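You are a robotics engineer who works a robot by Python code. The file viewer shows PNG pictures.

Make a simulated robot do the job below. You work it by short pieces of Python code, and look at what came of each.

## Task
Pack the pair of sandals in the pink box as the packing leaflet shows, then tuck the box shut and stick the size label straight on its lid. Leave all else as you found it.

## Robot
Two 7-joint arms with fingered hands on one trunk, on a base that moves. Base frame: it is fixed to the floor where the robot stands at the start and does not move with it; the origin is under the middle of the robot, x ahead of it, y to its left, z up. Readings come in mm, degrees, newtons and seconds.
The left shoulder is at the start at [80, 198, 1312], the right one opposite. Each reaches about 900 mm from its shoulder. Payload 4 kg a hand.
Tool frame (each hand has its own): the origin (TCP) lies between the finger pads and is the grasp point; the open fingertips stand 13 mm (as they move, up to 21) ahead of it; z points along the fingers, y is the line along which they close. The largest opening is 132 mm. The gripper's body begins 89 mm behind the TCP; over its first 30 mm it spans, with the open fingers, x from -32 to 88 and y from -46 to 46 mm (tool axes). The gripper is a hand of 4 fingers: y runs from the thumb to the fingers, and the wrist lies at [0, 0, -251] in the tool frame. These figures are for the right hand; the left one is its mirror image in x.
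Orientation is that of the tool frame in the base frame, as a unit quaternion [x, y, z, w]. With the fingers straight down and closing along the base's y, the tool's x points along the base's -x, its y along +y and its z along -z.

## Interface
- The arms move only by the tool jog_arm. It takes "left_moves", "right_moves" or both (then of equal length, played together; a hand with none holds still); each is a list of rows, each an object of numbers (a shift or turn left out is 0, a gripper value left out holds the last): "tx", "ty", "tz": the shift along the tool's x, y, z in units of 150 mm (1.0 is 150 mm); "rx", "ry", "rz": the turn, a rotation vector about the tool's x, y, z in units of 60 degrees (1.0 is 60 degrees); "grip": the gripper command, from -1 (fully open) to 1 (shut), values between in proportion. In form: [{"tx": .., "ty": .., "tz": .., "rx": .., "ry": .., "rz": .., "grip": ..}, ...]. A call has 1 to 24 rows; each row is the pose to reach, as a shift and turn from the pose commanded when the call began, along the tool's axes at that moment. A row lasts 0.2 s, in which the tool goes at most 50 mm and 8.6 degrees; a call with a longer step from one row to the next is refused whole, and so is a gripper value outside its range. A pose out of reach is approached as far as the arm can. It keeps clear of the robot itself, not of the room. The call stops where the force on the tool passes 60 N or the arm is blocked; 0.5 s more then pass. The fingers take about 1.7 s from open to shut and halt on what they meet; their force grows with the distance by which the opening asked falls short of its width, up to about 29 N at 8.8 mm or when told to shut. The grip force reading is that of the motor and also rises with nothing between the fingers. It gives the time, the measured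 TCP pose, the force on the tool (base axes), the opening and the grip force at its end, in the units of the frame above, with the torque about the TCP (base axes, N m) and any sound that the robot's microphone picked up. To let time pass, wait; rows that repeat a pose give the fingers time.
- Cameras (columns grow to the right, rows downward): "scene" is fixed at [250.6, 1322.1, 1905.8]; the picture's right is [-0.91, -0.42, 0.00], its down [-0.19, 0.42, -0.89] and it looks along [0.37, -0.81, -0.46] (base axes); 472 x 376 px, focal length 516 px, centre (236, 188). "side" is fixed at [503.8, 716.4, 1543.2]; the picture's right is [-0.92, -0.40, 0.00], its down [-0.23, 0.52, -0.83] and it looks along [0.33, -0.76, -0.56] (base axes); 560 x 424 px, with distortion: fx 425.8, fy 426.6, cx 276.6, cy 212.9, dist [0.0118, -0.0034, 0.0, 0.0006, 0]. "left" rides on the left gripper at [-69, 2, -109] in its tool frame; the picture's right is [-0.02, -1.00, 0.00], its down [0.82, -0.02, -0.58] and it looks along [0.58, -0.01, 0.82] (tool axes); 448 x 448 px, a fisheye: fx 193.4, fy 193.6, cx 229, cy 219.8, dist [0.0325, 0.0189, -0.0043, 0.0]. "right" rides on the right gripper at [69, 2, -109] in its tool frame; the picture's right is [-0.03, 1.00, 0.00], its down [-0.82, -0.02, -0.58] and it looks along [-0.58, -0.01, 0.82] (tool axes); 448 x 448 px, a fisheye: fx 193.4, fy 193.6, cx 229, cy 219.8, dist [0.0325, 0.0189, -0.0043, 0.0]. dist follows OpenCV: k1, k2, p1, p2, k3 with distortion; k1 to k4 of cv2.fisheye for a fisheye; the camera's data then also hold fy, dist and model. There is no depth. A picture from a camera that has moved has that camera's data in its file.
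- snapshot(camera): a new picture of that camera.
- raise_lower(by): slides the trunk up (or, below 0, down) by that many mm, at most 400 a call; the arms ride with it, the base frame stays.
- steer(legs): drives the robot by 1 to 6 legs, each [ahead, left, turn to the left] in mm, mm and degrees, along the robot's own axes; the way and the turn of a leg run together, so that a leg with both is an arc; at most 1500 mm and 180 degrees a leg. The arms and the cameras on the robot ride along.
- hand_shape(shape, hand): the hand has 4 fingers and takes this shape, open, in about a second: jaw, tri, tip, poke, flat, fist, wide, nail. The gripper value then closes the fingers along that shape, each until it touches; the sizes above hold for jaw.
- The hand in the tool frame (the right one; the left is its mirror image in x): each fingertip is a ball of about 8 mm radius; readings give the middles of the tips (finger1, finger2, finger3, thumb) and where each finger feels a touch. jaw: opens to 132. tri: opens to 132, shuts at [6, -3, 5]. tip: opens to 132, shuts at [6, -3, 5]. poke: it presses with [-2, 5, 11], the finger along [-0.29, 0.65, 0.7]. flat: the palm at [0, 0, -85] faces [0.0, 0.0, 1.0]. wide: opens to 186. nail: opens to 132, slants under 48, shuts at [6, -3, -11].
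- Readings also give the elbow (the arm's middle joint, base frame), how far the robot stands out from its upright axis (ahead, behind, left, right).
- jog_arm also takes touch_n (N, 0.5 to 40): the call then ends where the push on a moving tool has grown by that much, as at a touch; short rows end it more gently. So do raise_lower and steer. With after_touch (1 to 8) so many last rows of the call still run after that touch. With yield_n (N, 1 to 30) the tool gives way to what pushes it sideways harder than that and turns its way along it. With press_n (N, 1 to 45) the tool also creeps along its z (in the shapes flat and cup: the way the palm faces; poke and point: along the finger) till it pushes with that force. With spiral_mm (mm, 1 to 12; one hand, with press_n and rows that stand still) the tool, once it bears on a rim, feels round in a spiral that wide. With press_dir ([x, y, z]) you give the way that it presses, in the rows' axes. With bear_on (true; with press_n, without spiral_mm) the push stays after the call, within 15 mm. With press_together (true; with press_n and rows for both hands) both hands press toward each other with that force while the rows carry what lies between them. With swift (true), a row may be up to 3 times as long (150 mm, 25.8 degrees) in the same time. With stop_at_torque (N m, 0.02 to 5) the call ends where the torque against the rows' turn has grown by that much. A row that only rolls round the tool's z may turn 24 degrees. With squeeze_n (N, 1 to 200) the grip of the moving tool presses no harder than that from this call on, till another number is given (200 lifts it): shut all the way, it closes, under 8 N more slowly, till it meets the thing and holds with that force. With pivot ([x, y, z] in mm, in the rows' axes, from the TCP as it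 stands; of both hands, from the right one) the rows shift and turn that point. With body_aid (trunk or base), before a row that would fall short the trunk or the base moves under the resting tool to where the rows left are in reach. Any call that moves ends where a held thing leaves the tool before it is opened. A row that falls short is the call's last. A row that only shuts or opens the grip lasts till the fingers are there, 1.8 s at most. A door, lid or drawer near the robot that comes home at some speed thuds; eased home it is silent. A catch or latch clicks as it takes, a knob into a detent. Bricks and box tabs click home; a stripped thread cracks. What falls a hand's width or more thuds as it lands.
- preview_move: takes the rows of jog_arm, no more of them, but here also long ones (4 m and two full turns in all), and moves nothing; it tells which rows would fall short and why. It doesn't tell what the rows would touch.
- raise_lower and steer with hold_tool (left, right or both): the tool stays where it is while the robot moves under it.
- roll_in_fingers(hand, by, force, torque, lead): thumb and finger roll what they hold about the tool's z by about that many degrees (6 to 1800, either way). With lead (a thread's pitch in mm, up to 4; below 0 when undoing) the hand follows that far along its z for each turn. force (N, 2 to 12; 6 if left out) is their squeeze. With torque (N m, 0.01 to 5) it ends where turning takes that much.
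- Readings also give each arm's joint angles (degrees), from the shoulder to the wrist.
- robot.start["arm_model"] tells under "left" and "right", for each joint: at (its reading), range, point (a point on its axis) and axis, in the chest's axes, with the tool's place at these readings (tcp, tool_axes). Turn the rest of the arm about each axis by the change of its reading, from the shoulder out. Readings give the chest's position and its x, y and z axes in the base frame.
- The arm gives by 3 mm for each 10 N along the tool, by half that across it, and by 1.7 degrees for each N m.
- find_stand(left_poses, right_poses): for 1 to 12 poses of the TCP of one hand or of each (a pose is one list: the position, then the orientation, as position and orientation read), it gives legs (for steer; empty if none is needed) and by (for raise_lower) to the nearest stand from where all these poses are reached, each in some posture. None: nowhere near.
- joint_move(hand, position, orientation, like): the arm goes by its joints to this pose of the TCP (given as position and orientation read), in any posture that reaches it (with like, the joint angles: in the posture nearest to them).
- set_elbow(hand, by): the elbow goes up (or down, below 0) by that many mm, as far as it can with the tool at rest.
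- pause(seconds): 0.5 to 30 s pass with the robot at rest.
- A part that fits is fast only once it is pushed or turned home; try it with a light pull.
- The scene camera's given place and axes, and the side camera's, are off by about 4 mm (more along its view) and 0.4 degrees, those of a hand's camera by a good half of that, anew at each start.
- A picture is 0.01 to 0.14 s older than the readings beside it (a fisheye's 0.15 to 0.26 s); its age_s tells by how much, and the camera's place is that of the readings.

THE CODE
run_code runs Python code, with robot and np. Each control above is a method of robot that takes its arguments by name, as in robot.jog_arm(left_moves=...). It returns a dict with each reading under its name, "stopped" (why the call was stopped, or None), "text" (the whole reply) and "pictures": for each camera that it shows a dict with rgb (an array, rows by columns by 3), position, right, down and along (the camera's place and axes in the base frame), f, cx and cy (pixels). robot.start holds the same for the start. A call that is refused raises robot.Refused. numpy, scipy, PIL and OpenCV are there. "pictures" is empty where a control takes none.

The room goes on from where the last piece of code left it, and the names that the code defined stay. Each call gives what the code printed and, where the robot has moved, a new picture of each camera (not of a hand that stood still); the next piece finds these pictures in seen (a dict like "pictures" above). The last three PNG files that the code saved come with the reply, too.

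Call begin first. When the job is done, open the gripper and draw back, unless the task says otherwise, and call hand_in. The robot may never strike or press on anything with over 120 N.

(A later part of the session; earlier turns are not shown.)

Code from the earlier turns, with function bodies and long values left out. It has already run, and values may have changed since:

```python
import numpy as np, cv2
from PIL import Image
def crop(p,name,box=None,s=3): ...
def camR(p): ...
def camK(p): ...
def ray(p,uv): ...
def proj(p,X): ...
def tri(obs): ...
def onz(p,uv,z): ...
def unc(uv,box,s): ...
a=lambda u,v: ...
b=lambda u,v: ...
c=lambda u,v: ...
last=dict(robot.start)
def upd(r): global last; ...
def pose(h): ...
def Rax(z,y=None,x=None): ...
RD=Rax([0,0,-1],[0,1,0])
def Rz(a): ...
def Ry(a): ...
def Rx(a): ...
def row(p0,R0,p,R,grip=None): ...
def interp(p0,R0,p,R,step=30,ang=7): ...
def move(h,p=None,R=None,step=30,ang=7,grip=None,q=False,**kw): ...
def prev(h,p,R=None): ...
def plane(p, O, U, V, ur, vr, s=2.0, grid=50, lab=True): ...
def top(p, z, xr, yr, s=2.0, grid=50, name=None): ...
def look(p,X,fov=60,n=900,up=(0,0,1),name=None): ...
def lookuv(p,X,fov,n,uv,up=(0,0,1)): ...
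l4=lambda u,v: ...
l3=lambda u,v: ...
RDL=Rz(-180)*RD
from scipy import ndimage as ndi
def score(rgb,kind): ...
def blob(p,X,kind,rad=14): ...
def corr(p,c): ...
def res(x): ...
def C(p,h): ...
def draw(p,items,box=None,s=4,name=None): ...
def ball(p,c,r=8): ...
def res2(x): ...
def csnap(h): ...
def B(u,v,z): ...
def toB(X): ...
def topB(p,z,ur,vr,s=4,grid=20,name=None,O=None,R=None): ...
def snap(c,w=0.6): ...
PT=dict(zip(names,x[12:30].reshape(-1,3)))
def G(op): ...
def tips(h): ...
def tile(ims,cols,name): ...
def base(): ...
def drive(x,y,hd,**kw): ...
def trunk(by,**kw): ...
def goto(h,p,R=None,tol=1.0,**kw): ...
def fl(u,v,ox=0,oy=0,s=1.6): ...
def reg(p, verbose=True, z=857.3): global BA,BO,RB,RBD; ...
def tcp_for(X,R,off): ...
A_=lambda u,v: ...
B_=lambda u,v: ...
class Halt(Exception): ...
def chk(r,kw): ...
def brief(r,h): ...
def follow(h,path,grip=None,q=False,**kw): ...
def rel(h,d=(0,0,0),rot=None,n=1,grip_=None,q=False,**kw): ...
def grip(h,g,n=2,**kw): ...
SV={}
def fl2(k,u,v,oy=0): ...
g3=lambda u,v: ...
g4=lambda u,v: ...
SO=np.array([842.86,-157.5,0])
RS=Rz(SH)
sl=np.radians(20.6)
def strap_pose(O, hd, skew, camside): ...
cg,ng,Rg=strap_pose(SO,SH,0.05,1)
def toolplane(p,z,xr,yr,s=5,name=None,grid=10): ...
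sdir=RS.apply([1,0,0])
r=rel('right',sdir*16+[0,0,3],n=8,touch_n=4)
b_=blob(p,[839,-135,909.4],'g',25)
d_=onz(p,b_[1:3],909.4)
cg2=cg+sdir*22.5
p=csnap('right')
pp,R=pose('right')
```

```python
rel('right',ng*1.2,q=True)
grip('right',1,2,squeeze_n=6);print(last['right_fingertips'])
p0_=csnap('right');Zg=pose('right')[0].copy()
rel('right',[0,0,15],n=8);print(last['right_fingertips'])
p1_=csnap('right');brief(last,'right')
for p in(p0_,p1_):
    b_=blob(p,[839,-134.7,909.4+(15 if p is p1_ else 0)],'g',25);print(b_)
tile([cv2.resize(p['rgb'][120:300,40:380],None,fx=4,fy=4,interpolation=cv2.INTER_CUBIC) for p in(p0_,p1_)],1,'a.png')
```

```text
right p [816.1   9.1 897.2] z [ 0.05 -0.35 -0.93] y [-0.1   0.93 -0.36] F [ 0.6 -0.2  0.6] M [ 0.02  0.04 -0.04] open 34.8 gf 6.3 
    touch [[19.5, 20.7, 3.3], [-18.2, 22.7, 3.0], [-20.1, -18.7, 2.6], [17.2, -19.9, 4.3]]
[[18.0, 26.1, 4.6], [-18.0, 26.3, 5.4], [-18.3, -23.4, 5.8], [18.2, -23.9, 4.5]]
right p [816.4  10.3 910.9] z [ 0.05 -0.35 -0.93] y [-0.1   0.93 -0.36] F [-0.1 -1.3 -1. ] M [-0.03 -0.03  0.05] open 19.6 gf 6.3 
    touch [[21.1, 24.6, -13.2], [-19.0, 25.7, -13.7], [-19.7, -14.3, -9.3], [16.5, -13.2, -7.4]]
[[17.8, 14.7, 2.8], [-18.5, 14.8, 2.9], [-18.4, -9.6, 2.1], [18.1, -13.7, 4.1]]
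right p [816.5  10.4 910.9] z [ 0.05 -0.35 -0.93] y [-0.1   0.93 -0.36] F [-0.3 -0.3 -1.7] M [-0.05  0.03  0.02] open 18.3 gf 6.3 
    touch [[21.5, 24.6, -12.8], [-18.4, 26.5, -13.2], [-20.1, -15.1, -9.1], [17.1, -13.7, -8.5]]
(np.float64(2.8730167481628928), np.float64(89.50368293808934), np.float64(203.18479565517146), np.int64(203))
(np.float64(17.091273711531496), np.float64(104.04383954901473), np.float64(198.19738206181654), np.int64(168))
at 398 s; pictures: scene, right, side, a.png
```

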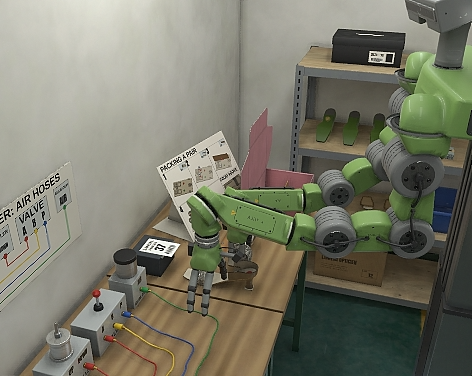

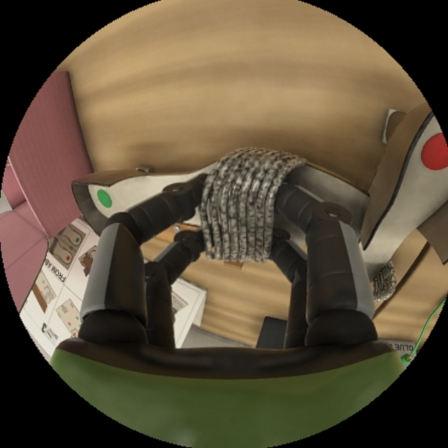

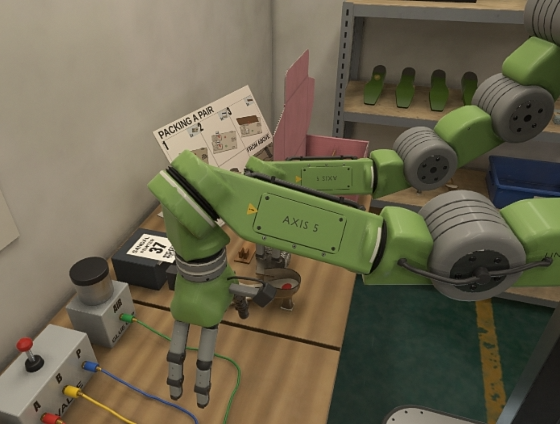

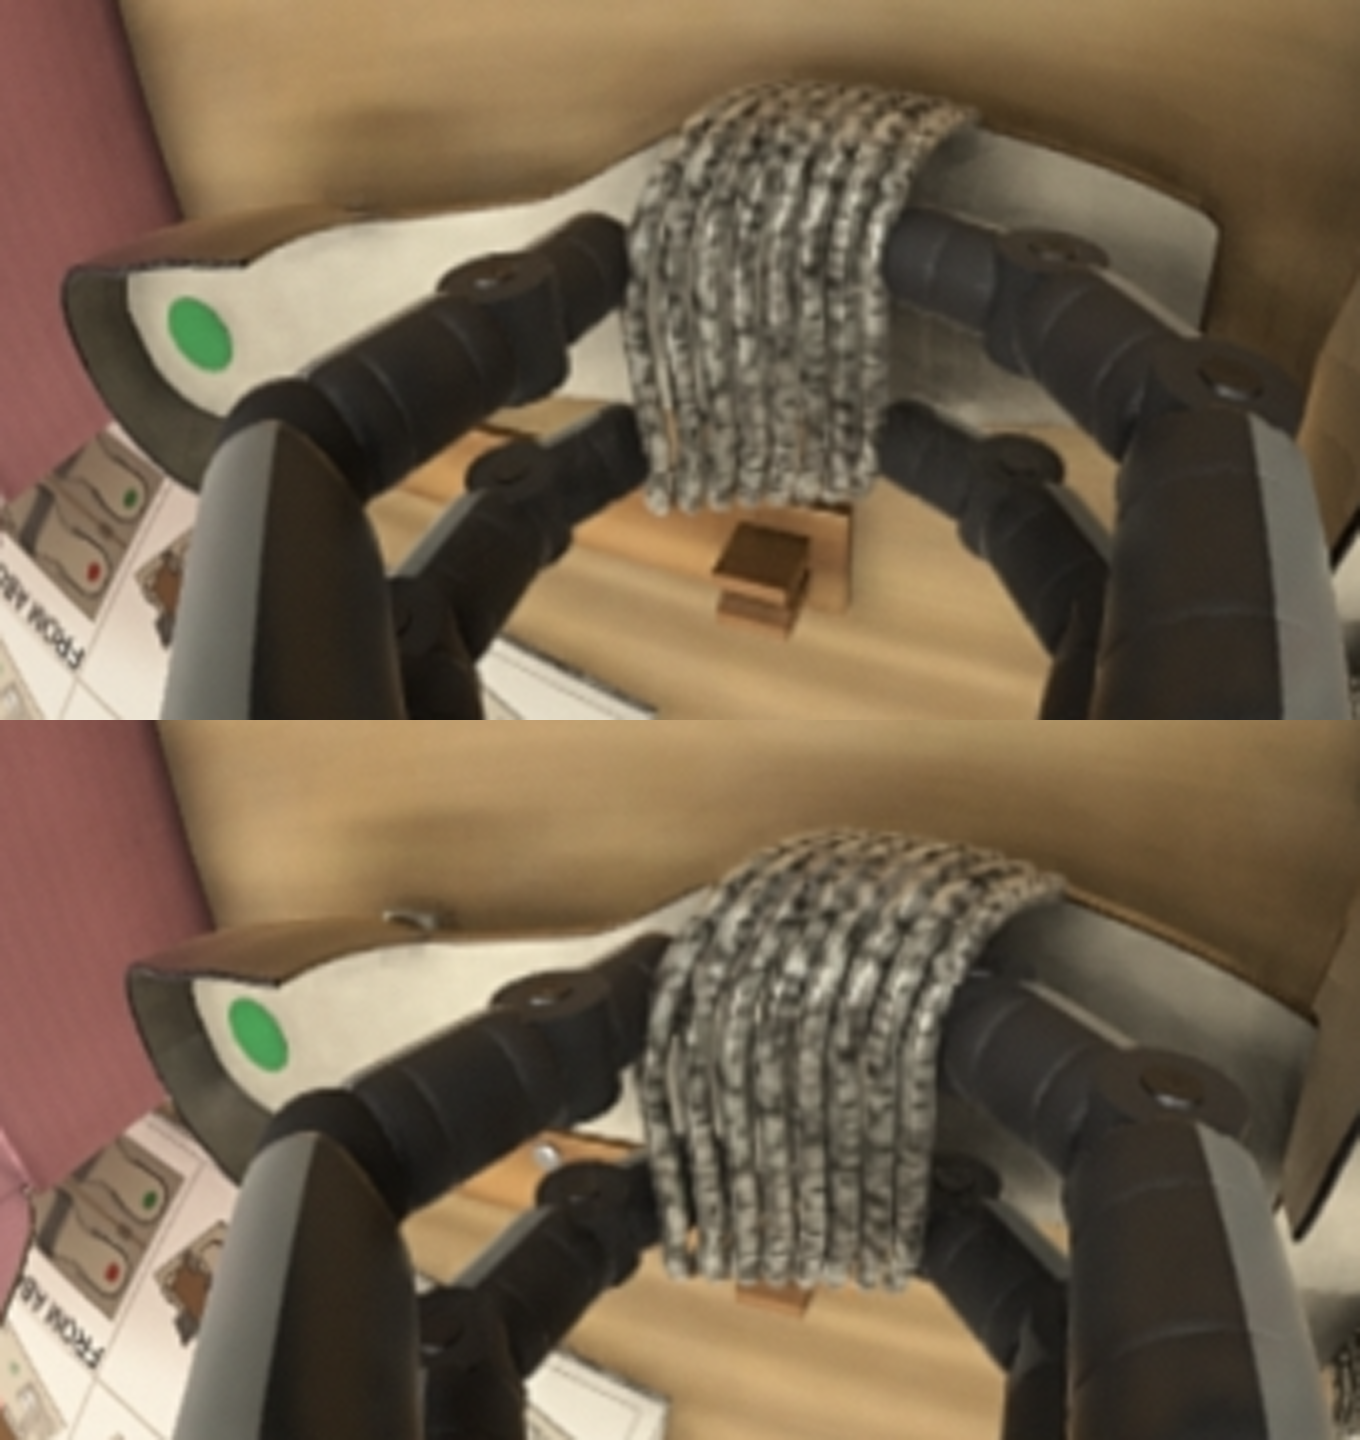

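```python
def rows_rel(h,lst):
    p0,R0=pose(h)
    return [row(p0,R0,p0+np.array(d,float),R0 if rot is None else rot*R0,g) for d,rot,g in lst]
def play(h,lst,**kw):
    r=upd(robot.jog_arm(**{h+'_moves':rows_rel(h,lst)},**kw));brief(r,h);return r
r=play('right',[(-sdir*3*i+[0,0,-1.5*i],None,None) for i in range(1,9)])
r=play('right',[([0,0,-1.5*i],None,None) for i in range(1,10)],touch_n=2.5)
```

```text
right p [819.  -14.1 900.8] z [ 0.05 -0.35 -0.93] y [-0.1   0.93 -0.36] F [ 0.5  0.6 -1.3] M [-0.02  0.02  0.02] open 6.4 gf 5.8 
    touch [None, [-19.6, 26.4, -28.8], None, [18.0, -13.2, -21.6]]
right p [820.6 -13.6 887.6] z [ 0.05 -0.36 -0.93] y [-0.1   0.93 -0.36] F [-0.4  1.1  1.6] M [-0.21 -0.01 -0.04] open 2.6 gf 6.0 
    touch [[21.6, 25.4, -26.9], [-19.5, 24.7, -27.9], None, None]
at 402 s; pictures: scene, right, side
```

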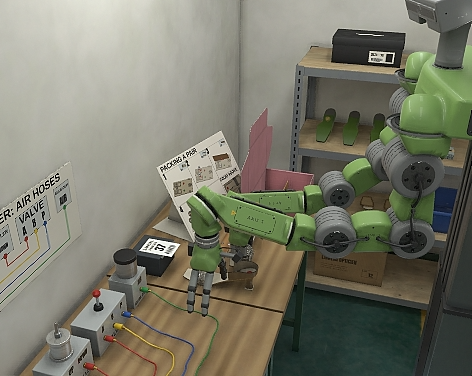

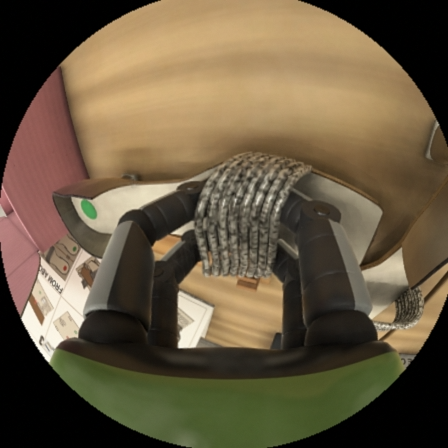

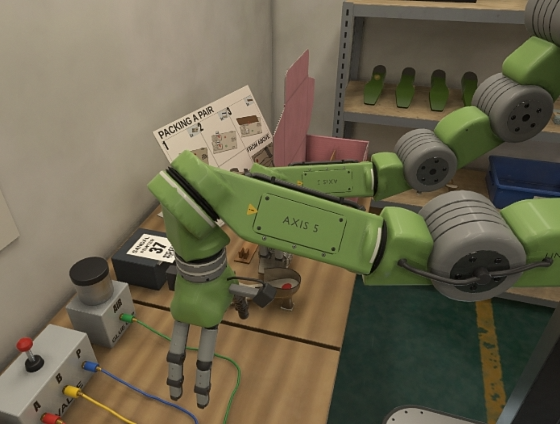

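```python
pp,R=pose('right');yv=R.apply([0,1,0])
for o in (10,18,26,34,42):
    r=upd(robot.jog_arm(right_moves=rows_rel('right',[(-yv*2,None,G(o-4)),(-yv*4,None,G(o))])));print(pose('right')[0],r['right_opening'],r.get('right_touch'),r['right_ft_force'],r['right_moment'],r['stopped'])
p=csnap('right');b_=blob(p,[842,-157,909.4],'g',25);print(onz(p,b_[1:3],909.4))
```

```text
[821.1 -17.5 889.1] 10.5 [[18.3, 9.2, 12.5], [-19.0, 27.5, -26.4], None, None] [-0.1, 1.8, 1.0] [-0.29, -0.03, -0.03] None
[820.5 -21.6 888.4] 19.2 [[20.3, 27.4, -21.0], [-18.0, 30.5, -19.9], None, None] [-0.6, 0.7, -1.8] [-0.04, -0.02, 0.0] None
[821.7 -24.9 890.7] 26.6 [None, [-17.1, 31.8, -19.2], None, None] [0.7, 0.6, -0.9] [0.0, -0.01, 0.01] None
[821.1 -27.8 891.3] 34.8 [[19.4, 34.1, -18.5], [-18.2, 35.8, -17.9], None, None] [-0.3, 0.2, -0.7] [-0.03, 0.02, -0.01] None
[821.4 -33.1 894.6] 41.8 [None, [-17.6, 38.0, -18.3], None, None] [0.5, 1.2, -1.7] [-0.02, 0.03, 0.0] None
[ 843.32 -154.12  909.4 ]
at 407 s; pictures: scene, right, side
```

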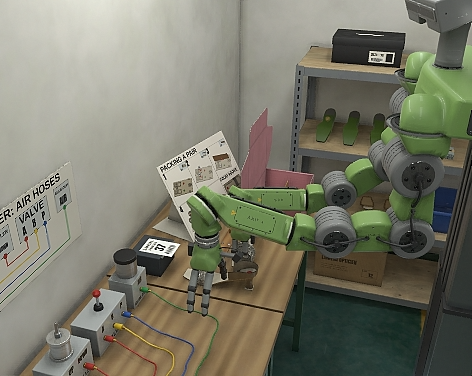

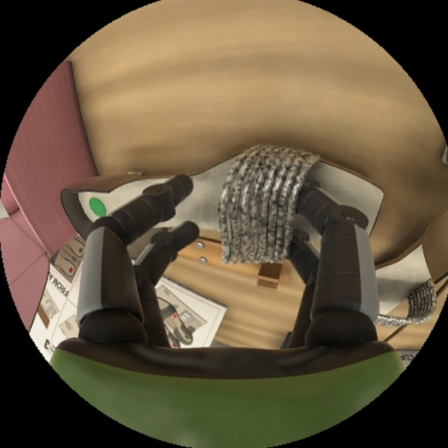

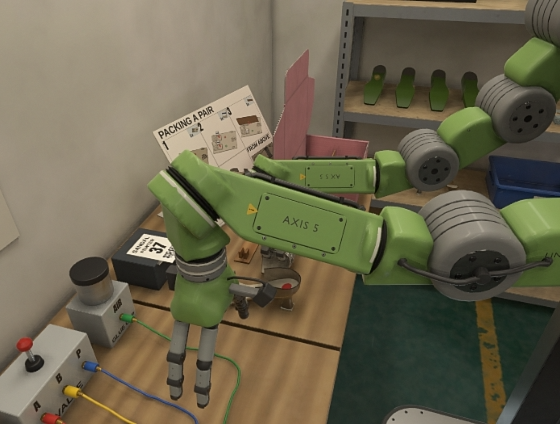

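```python
r=play('right',[([0,0,-1.5*i],None,None) for i in range(1,9)],touch_n=3)
r=play('right',[(sdir*2*i+[0,0,0.7*i],None,G(42+i)) for i in range(1,12)])
p=csnap('right');b_=blob(p,[842,-157,909.4],'g',25);print(onz(p,b_[1:3],909.4))
toolplane(p,4,(-50,50),(-60,60),5,'a.png')
```

```text
right p [821.8 -32.  881.4] z [ 0.05 -0.35 -0.94] y [-0.1   0.93 -0.35] F [-0.3  1.5 -1.2] M [-0.03 -0.06  0.02] open 40.9 gf 0.0 
    touch [None, [-17.9, 36.2, -15.7], None, None]
right p [817.5 -11.1 888.5] z [ 0.05 -0.35 -0.94] y [-0.1   0.93 -0.35] F [-0.6  1.1  0.6] M [-0.01 -0.01  0.02] open 52.5 gf 0.1 
[ 842.21 -151.79  909.4 ]
at 412 s; pictures: scene, right, side, a.png
```

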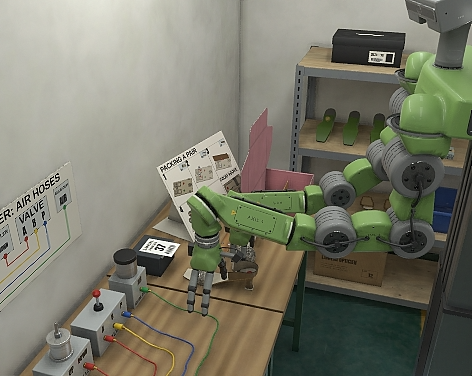

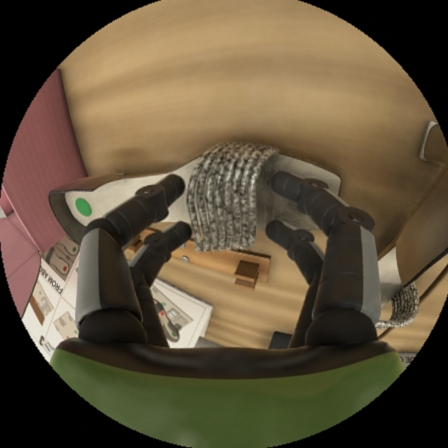

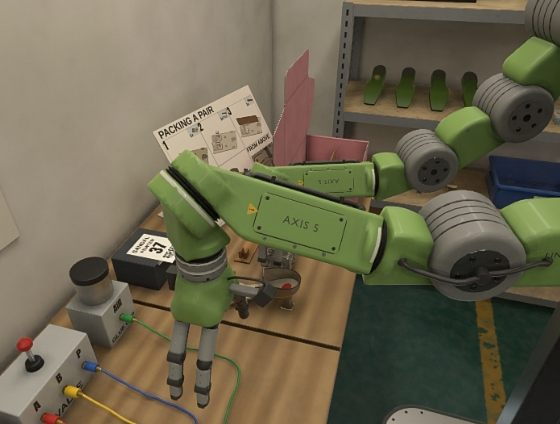

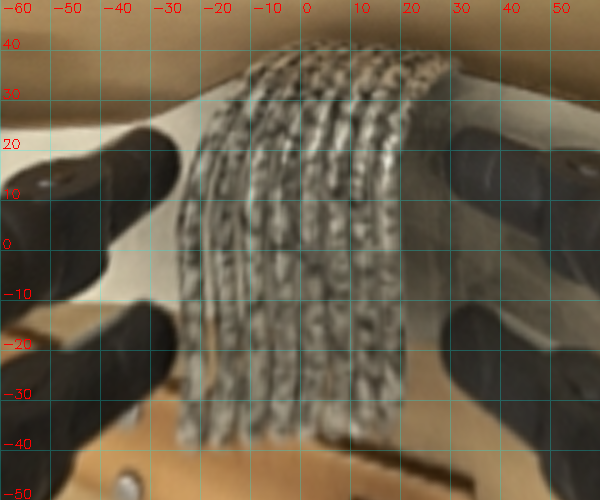

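```python
rel('right',ng*40,n=5,q=True)
move('right',[815,-10,985],Rz(9)*RD,q=True)
grip('right',-1)
goto('right',[850,-10,985],Rz(9)*RD);p=csnap('right');SV['h1']=p
b_=blob(p,[842,-152,909.4],'g',25);SOg=onz(p,b_[1:3],909.4);print(SOg)
b_=blob(p,PT['sr'],'r',25);SOr=onz(p,b_[1:3],909.4);print(SOr)
ims=[topB(p,860.7,(150,230),(-45,45),6,10,O=SOg,R=RS)]
goto('right',[880,120,1010],Rz(9)*RD);p=csnap('right');SV['h2']=p
b_=blob(p,PT['sr'],'r',25);SOr=onz(p,b_[1:3],909.4);print(SOr)
ims+=[topB(p,860.7,(150,230),(-45,45),6,10,O=SOr,R=Rz(7.5))]
tile(ims,2,'a.png')
```

```text
right p [813.9 -10.5 984. ] z [ 0. -0. -1.] y [-0.15  0.99 -0.  ] F [ 0.5  0.3 -0.3] M [0.02 0.   0.02] open 131.9 gf 0.1 
right p [849.   -9.  985.9] z [-0.   -0.01 -1.  ] y [-0.16  0.99 -0.01] F [ 0.2 -0.3 -0.3] M [-0.02 -0.01  0.01] open 131.9 gf 0.0 
[ 844.23 -155.69  909.4 ]
[747.16 112.6  909.4 ]
right p [ 878.8  122.  1010.6] z [ 0.  0. -1.] y [-0.16  0.99 -0.  ] F [-0.1 -0.2  0.4] M [-0.02  0.05  0.03] open 131.9 gf 0.1 
[745.49 114.44 909.4 ]
at 424 s; pictures: scene, right, side, a.png
```

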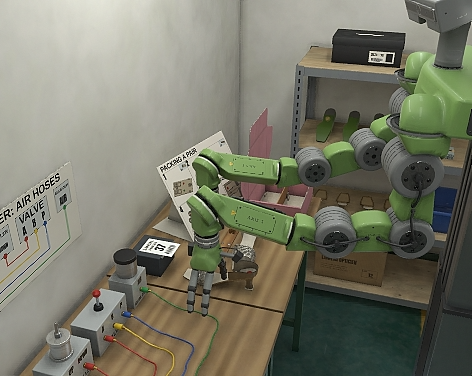

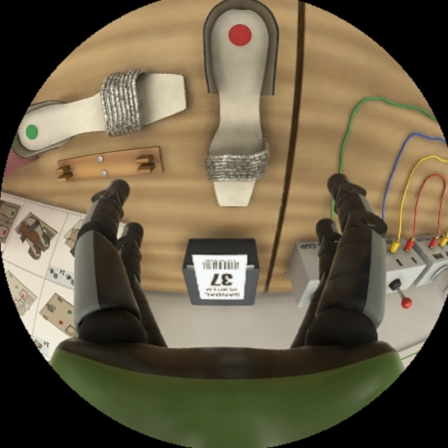

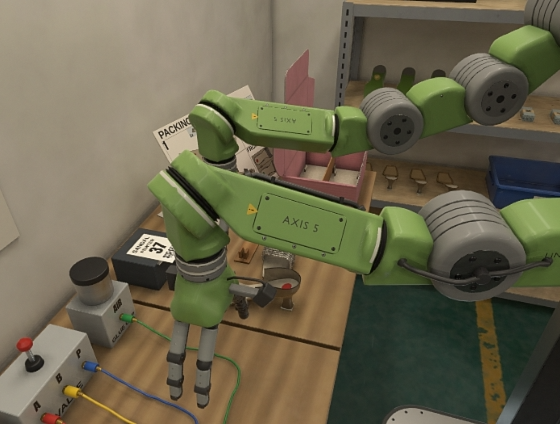

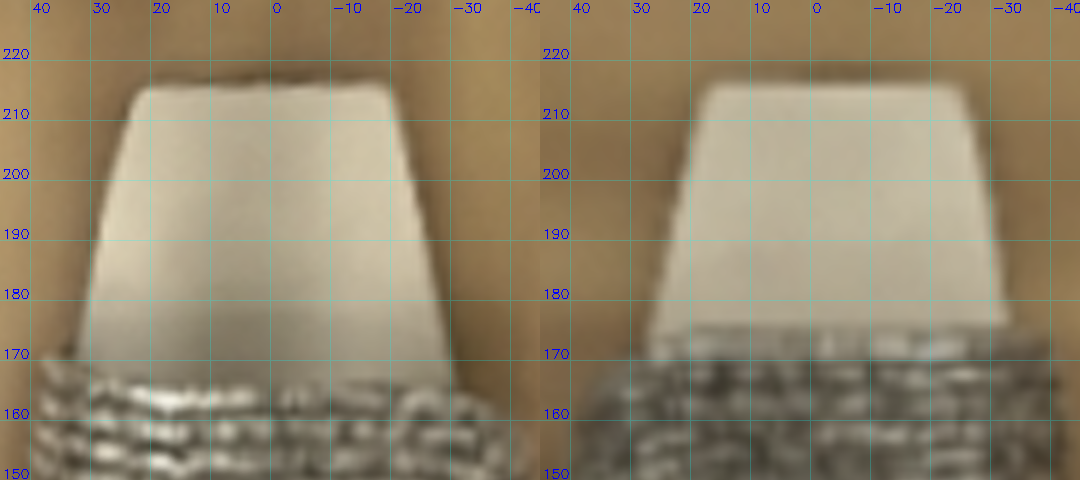

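```python
def cradle(O,hd,camside,tilt=28,mid=(146.3,890.5)):
    R=Rz(hd);t=np.radians(tilt)
    z=R.apply([np.sin(t),0,-np.cos(t)]);l=R.apply([0,1,0])
    m=np.array([O[0],O[1],0])+R.apply([mid[0],0,mid[1]])
    a_=R.apply([np.cos(sl),0,-np.sin(sl)])
    return m-5*z,Rax(z,x=camside*l),a_
HDr=6.5
Pr,Rr,ar=cradle(SOr,HDr,-1)
Rlo=Rz(-83)*Ry(-35)*RDL
print(Rlo.as_matrix())
prev('left',[850,300,930],Rlo)
move('left',[830,340,1000],Rz(-83)*Ry(-15)*RDL,q=True)
move('left',[850,300,930],Rlo)
prev('right',Pr-23*ar+[0,0,70],Rr)
move('right',Pr-23*ar+[0,0,70],Rr)
grip('right',G(21),2,squeeze_n=25);print(last['right_fingertips'])
goto('right',Pr-23*ar+[0,0,25],Rr,step=10)
def sideview(p,O,hd,l,sr=(-45,225),zr=(845,985),s=4.5,name=None,flip=False):
    R=Rz(hd);sg=-1 if flip else 1
    rr=(-sr[1],-sr[0]) if flip else sr
    im=plane(p,np.array([O[0],O[1],0])+R.apply([0,l,0]),sg*R.apply([1,0,0]),[0,0,-1],rr,(-zr[1],-zr[0]),s).copy();ov=im.copy()
    for x in range(int(np.ceil(sr[0]/20))*20,sr[1],20):
        u=int((sg*x-rr[0])*s);cv2.line(ov,(u,0),(u,im.shape[0]),(0,255,255),1)
        for I in(im,ov):cv2.putText(I,str(x),(u+2,12),0,.45,(255,0,0),1)
    for z in range(int(np.ceil(zr[0]/10))*10,zr[1],10):
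        v=int((zr[1]-z)*s);cv2.line(ov,(0,v),(im.shape[1],v),(0,255,255),1)
        for I in(im,ov):cv2.putText(I,str(z),(2,v-2),0,.45,(255,0,0),1)
    im=cv2.addWeighted(im,.8,ov,.2,0)
    if name: Image.fromarray(im).save(name)
    return im
pl=csnap('left');print(Rz(-HDr).apply(pl['position']-SOr*[1,1,0]))
sideview(pl,SOr,HDr,18,name='a.png',flip=True)
```

```text
[[ 0.1  -0.99  0.07]
 [-0.81 -0.12 -0.57]
 [ 0.57  0.   -0.82]]
every row is in reach
left fingertips at the last pose, as now bent (base frame): [[775.0, 302.0, 916.0], [778.0, 273.0, 936.0], [925.0, 291.0, 936.0], [922.0, 320.0, 915.0]]
left p [852.  301.2 929.5] z [ 0.07 -0.57 -0.82] y [-0.99 -0.12  0.  ] F [-1.3 -0.2  1. ] M [-0.05 -0.01  0.  ] open 131.5 gf 0.1 
every row is in reach
right fingertips at the last pose, as now bent (base frame): [[806.0, 102.0, 934.0], [802.0, 137.0, 934.0], [933.0, 152.0, 1001.0], [936.0, 117.0, 1002.0]]
right p [866.2 125.6 972. ] z [ 0.46  0.05 -0.89] y [-0.88 -0.1  -0.46] F [0.6 0.5 0.4] M [-0.01  0.02  0.02] open 131.9 gf 0.1 
right p [866.4 125.5 972. ] z [ 0.46  0.05 -0.89] y [-0.88 -0.1  -0.46] F [-0.5  0.3 -0.5] M [-0.01 -0.01 -0.01] open 19.9 gf 0.1 
[[18.6, 17.7, 4.4], [-18.1, 17.7, 5.6], [-17.8, -17.7, 5.0], [18.5, -18.1, 5.2]]
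right p [867.8 128.8 927.9] z [ 0.46  0.05 -0.88] y [-0.88 -0.11 -0.47] F [0.4 0.4 1. ] M [ 0.01 -0.03  0.  ] open 20.3 gf 0.0 
[123.98 290.72 981.49]
at 437 s; pictures: scene, right, left, side, a.png
```

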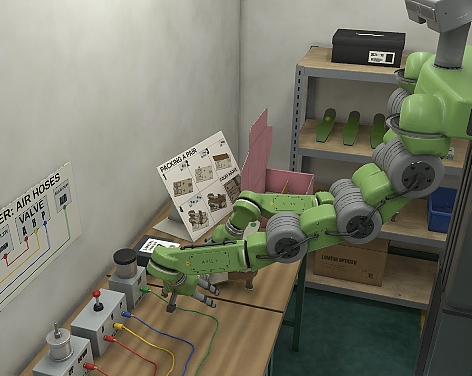

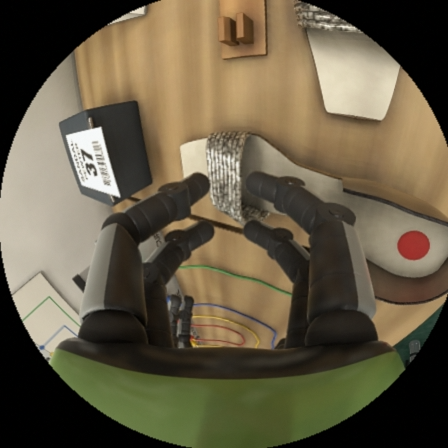

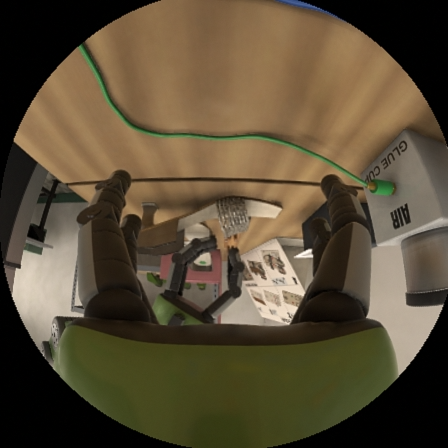

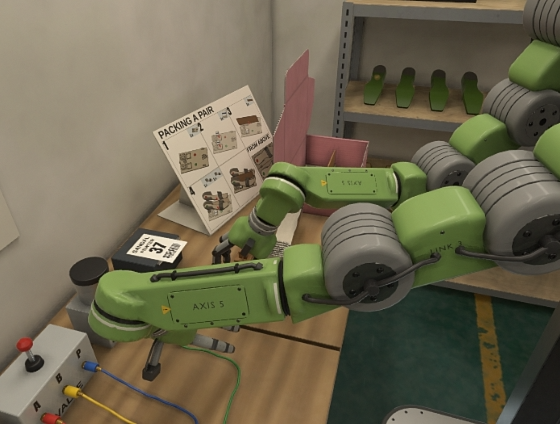

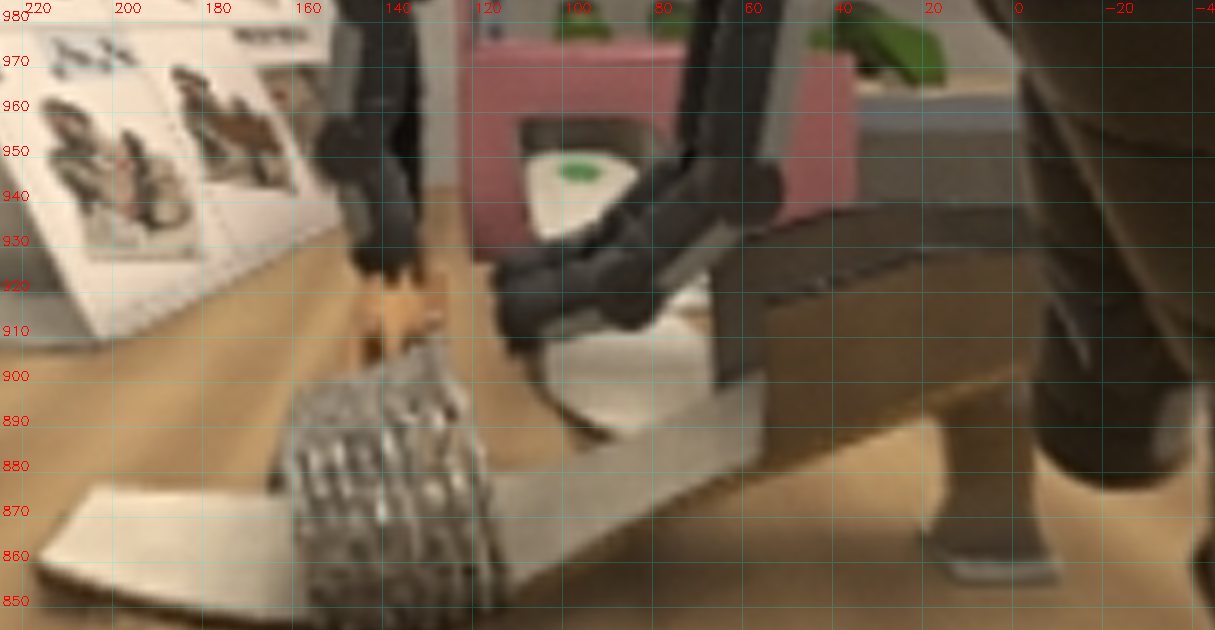

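```python
rel('right',3*ar,q=True)
r=rel('right',[0,0,-25],n=12,touch_n=3)
if not r['stopped']:
    r=rel('right',20*ar,n=10,touch_n=3)
print(Rz(-HDr).apply(pose('right')[0]-Pr))
pl=csnap('left');p=csnap('right')
sideview(pl,SOr,HDr,18,name='a.png',flip=True)
toolplane(p,4,(-50,50),(-60,60),6,'b.png')
```

```text
right p [871.1 129.9 902.5] z [ 0.47  0.05 -0.88] y [-0.88 -0.1  -0.47] F [ 0.6  0.2 -0.7] M [ 0.02  0.02 -0.01] open 20.3 gf 0.1 
right p [888.8 132.5 894.6] z [ 0.46  0.06 -0.88] y [-0.88 -0.11 -0.47] F [-0.6  0.1  0.2] M [ 0.   -0.04  0.02] open 20.3 gf 0.1 
[ 0.48  1.72 -0.31]
at 444 s; pictures: scene, right, side, a.png, b.png
```

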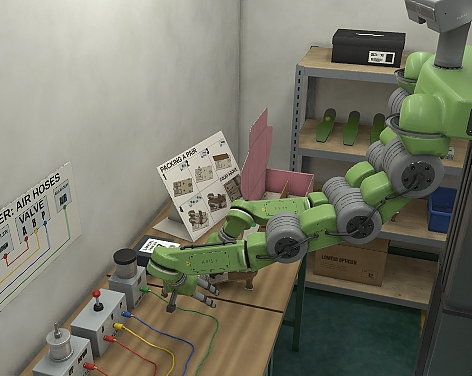

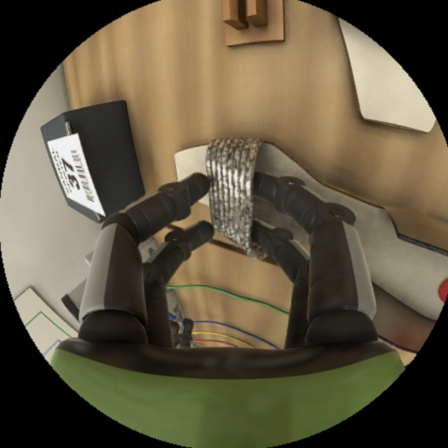

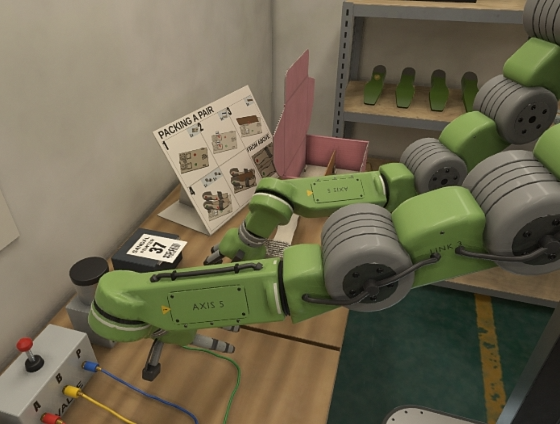

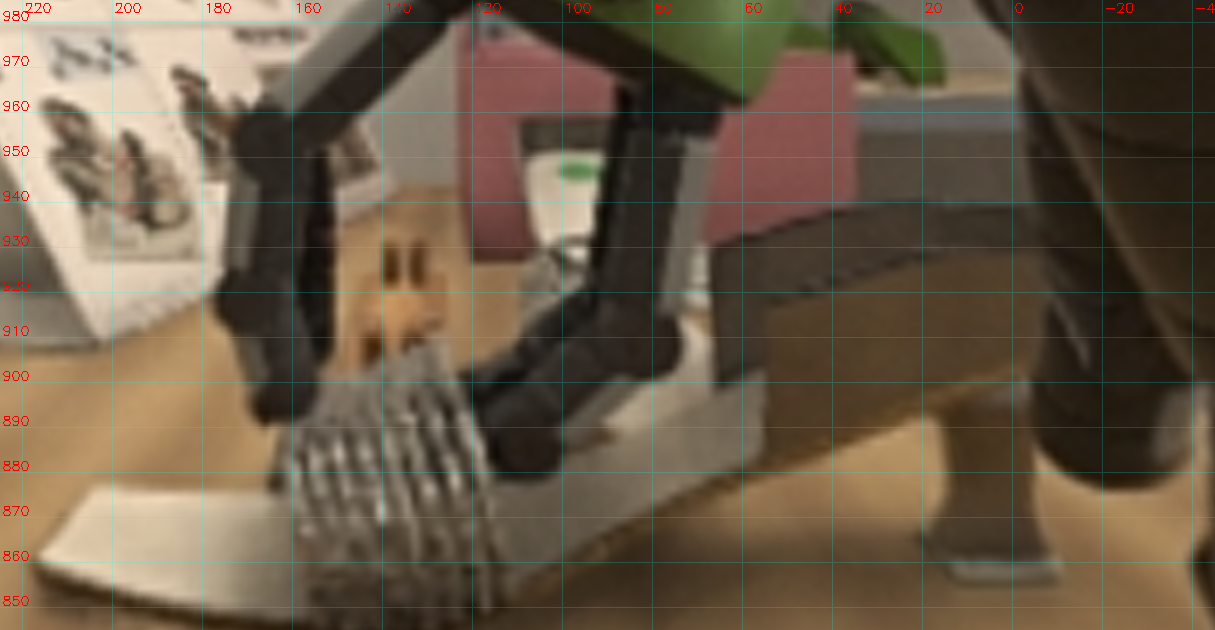

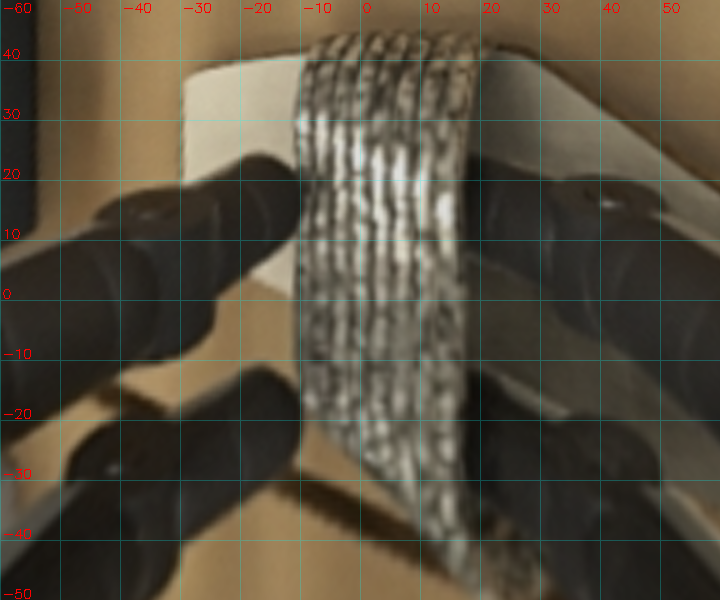

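```python
rel('right',-1*ar+Rz(HDr).apply([0,-1,0]),q=True)
for o in(16,12.5,9):
    r=grip('right',G(o),2,squeeze_n=14);print(last['right_fingertips'])
    if r['right_grip_force']>2.5:break
pl=csnap('left');sideview(pl,SOr,HDr,18,name='a.png',flip=True)
```

```text
right p [888.7 132.9 895. ] z [ 0.46  0.06 -0.88] y [-0.88 -0.11 -0.47] F [ 0.2  0.6 -0.7] M [ 0.    0.01 -0.02] open 15.2 gf 0.1 
[[18.2, 16.7, 4.8], [-18.1, 16.2, 5.7], [-18.7, -15.7, 5.2], [18.2, -16.6, 4.5]]
right p [888.6 133.  895.1] z [ 0.46  0.06 -0.88] y [-0.88 -0.11 -0.47] F [ 0.6 -0.6 -0.3] M [-0.02  0.01 -0.02] open 13.4 gf 0.0 
[[17.7, 13.5, 5.7], [-18.3, 13.8, 4.3], [-18.1, -14.2, 6.1], [17.8, -13.8, 5.3]]
right p [888.6 132.9 895.1] z [ 0.47  0.06 -0.88] y [-0.88 -0.1  -0.47] F [0.2 0.5 1.5] M [ 0.06 -0.13  0.03] open 9.3 gf 3.4 
    touch [[19.9, 6.2, 1.5], [-19.6, 5.3, 0.9], [-14.9, -8.7, 13.3], [17.8, -5.2, 7.6]]
[[18.1, 10.0, 4.7], [-17.0, 10.8, 4.9], [-17.4, -11.4, 3.8], [17.4, -9.9, 3.2]]
at 449 s; pictures: scene, right, side, a.png
```

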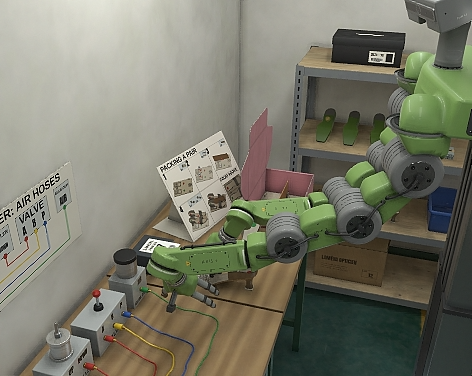

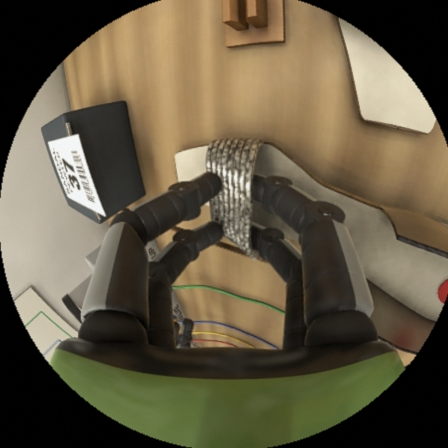

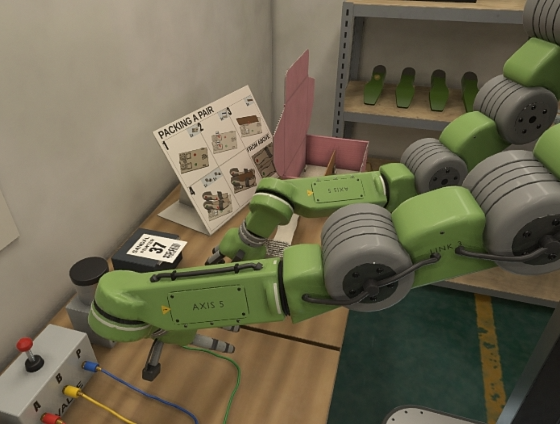

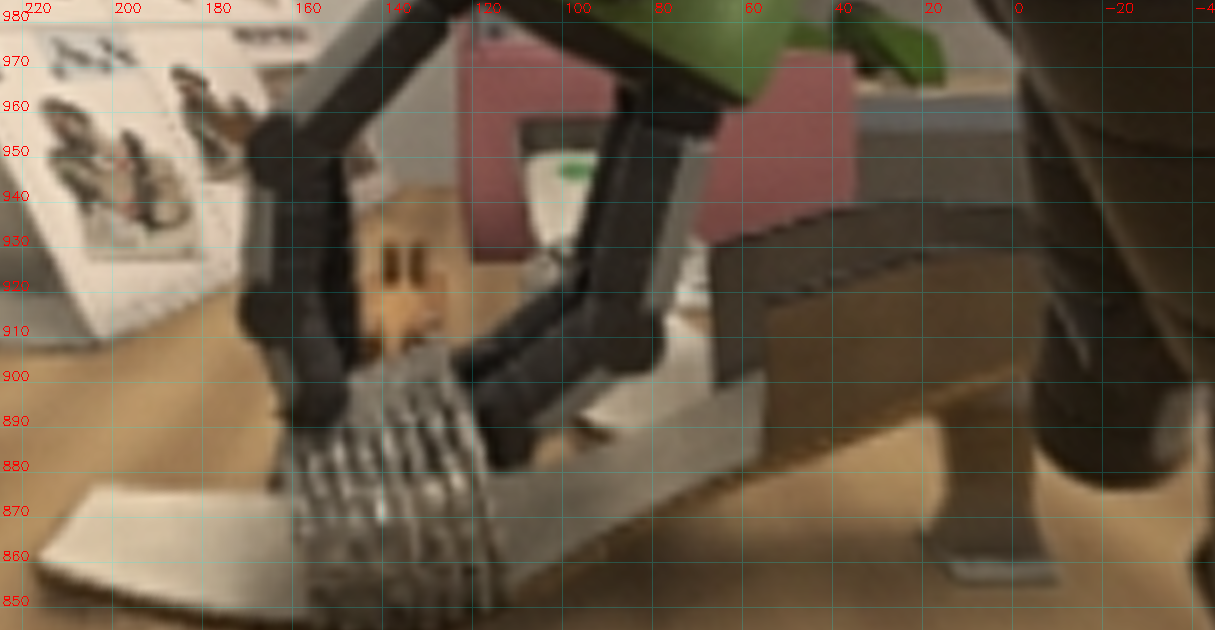

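```python
Pr0=pose('right')[0].copy();pr0=csnap('right')
rel('right',[0,0,15],n=10);print(last['right_fingertips'])
pl=csnap('left');sideview(pl,SOr,HDr,18,name='a.png',flip=True);brief(last,'right')
```

```text
right p [889.2 131.7 910.7] z [ 0.47  0.05 -0.88] y [-0.88 -0.11 -0.47] F [ 0.4 -1.  -2.4] M [ 0.   -0.11  0.04] open 9.9 gf 5.2 
    touch [[20.3, 5.7, 0.1], [-20.3, 7.0, 0.7], [-15.0, -9.1, 13.4], [18.7, -5.4, 8.3]]
[[18.1, 10.1, 4.6], [-18.2, 10.4, 5.2], [-17.4, -11.4, 3.8], [18.4, -10.5, 4.7]]
right p [889.3 131.6 910.6] z [ 0.47  0.05 -0.88] y [-0.88 -0.11 -0.47] F [ 0.3  0.4 -1.9] M [ 0.01 -0.11  0.03] open 9.6 gf 2.7 
    touch [[19.6, 6.6, 0.8], [-19.6, 7.7, 1.1], [-15.0, -8.7, 12.6], [17.9, -6.1, 8.2]]
at 452 s; pictures: scene, right, side, a.png
```

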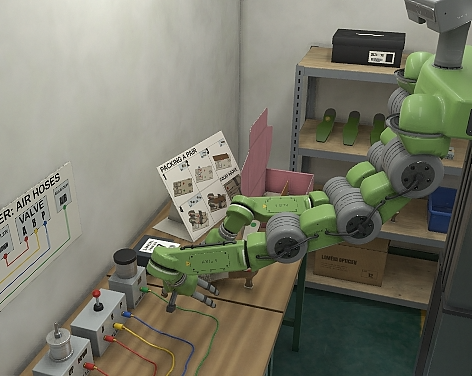

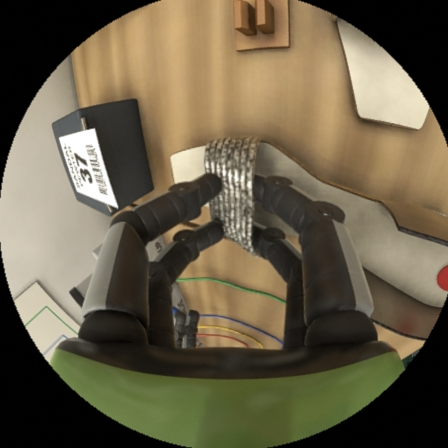

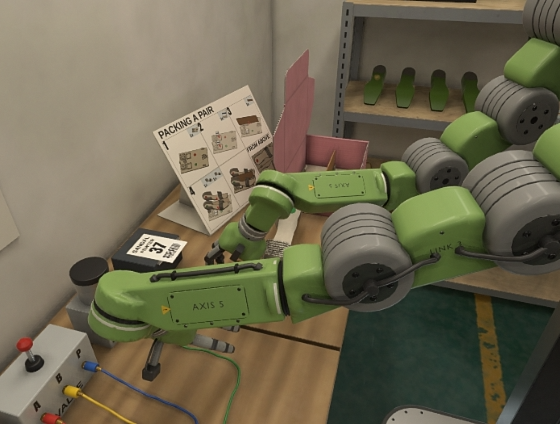

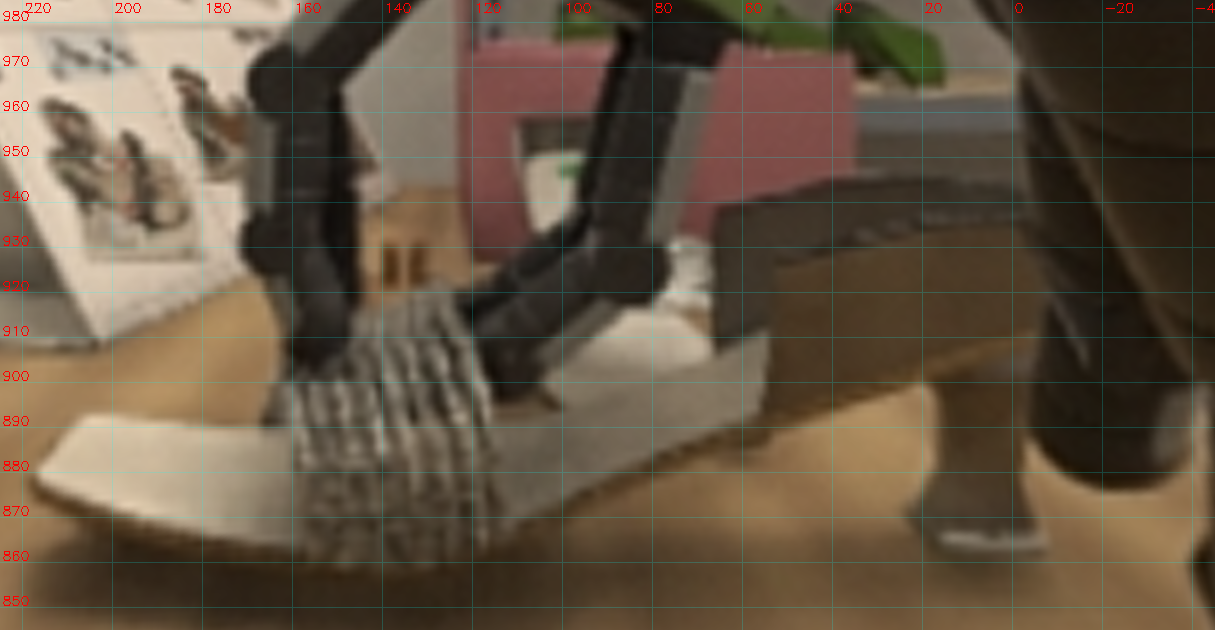

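```python
pa=csnap('right')
upd(robot.pause(seconds=10));brief(last,'right')
pb=csnap('right');pl2=csnap('left')
sideview(pl2,SOr,HDr,18,name='a.png',flip=True)
d=np.abs(pa['rgb'].astype(int)-pb['rgb'].astype(int)).sum(2);Image.fromarray(np.clip(d*2,0,255).astype(np.uint8)).resize((896,896)).save('b.png')
```

```text
right p [889.3 131.6 910.6] z [ 0.47  0.05 -0.88] y [-0.88 -0.11 -0.47] F [ 0.3  0.1 -0.8] M [ 0.04 -0.14 -0.02] open 10.6 gf 4.6 
    touch [[19.8, 6.1, 0.4], [-19.2, 8.0, 0.8], [-14.1, -9.8, 13.0], [18.9, -5.0, 7.5]]
at 464 s; pictures: scene, side, a.png, b.png
```

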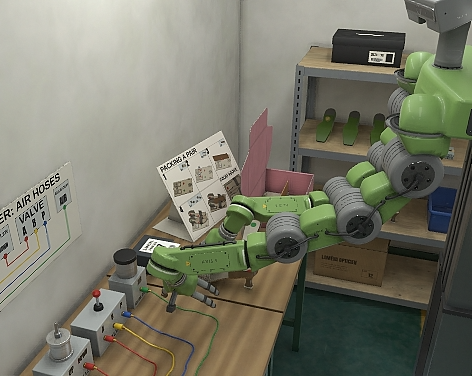

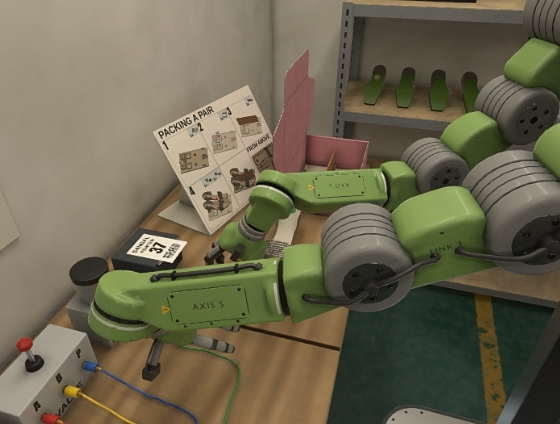

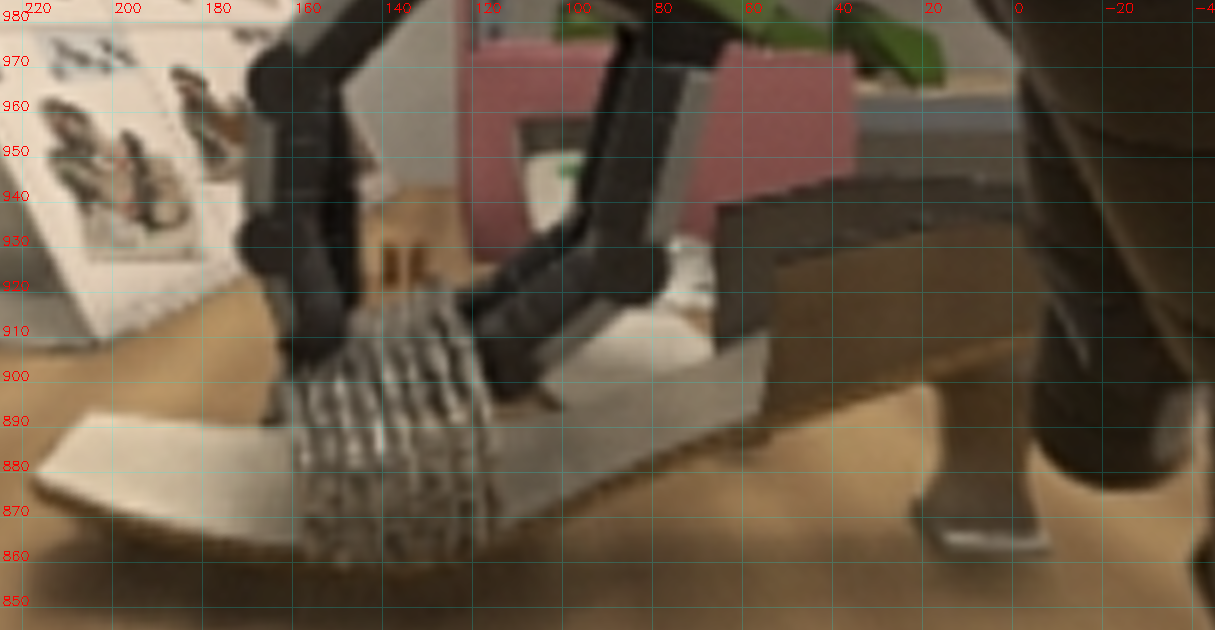

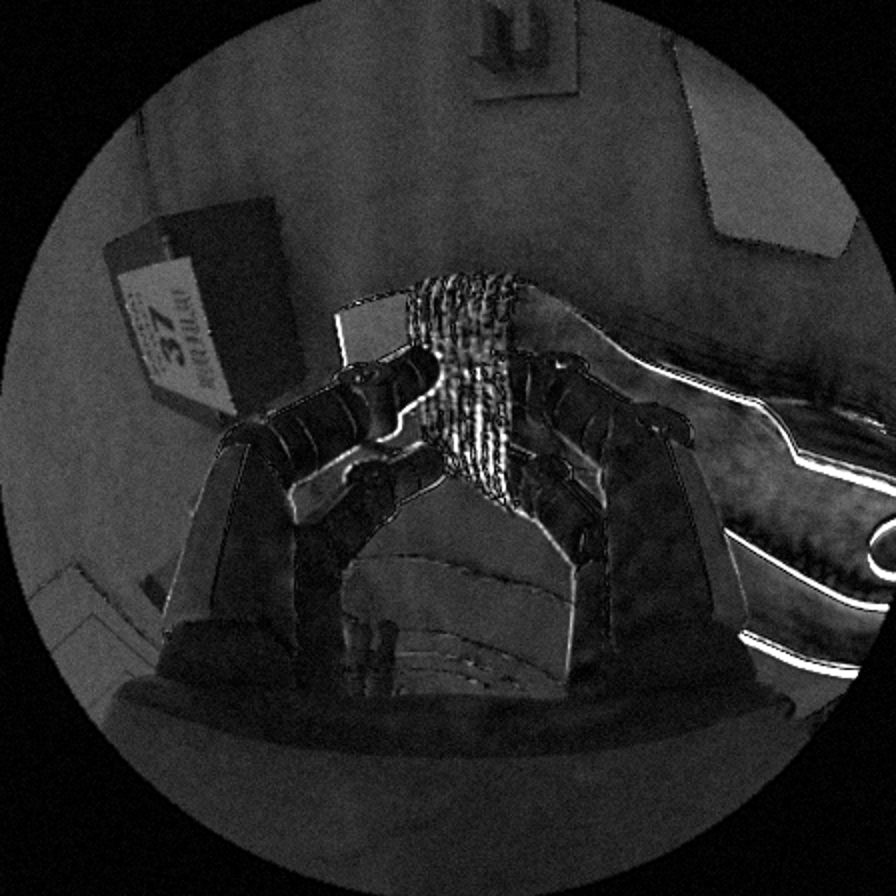

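```python
def reddot(p):
    sc=score(p['rgb'],'r');sc[:,:420]=0;sc[:200]=0
    return np.array(ndi.center_of_mass(sc*(sc>.5)))[::-1],(sc>.5).sum()
print(reddot(pr0),reddot(pa),reddot(pb))
for i in range(8):
    p=snap('right',0.5+0.13*i);print(last['t'],reddot(p),last['right_opening'],last['right_grip_force'])
```

```text
(array([437.38, 354.14]), np.int64(569)) (array([438.17, 332.57]), np.int64(567)) (array([437.03, 339.65]), np.int64(682))
464.7 (array([438.19, 340.1 ]), np.int64(568)) 9.7 6.2
465.3 (array([438.12, 346.22]), np.int64(630)) 9.6 3.1
466.1 (array([438.02, 338.42]), np.int64(638)) 10.5 4.5
467.0 (array([437.31, 341.91]), np.int64(604)) 10.4 4.7
468.0 (array([437.97, 339.43]), np.int64(572)) 10.4 5.2
469.1 (array([437.52, 348.37]), np.int64(628)) 11.0 6.2
470.4 (array([438.27, 348.26]), np.int64(594)) 10.6 6.9
471.8 (array([437.06, 352.12]), np.int64(587)) 9.6 4.7
at 472 s; pictures: scene, side
```

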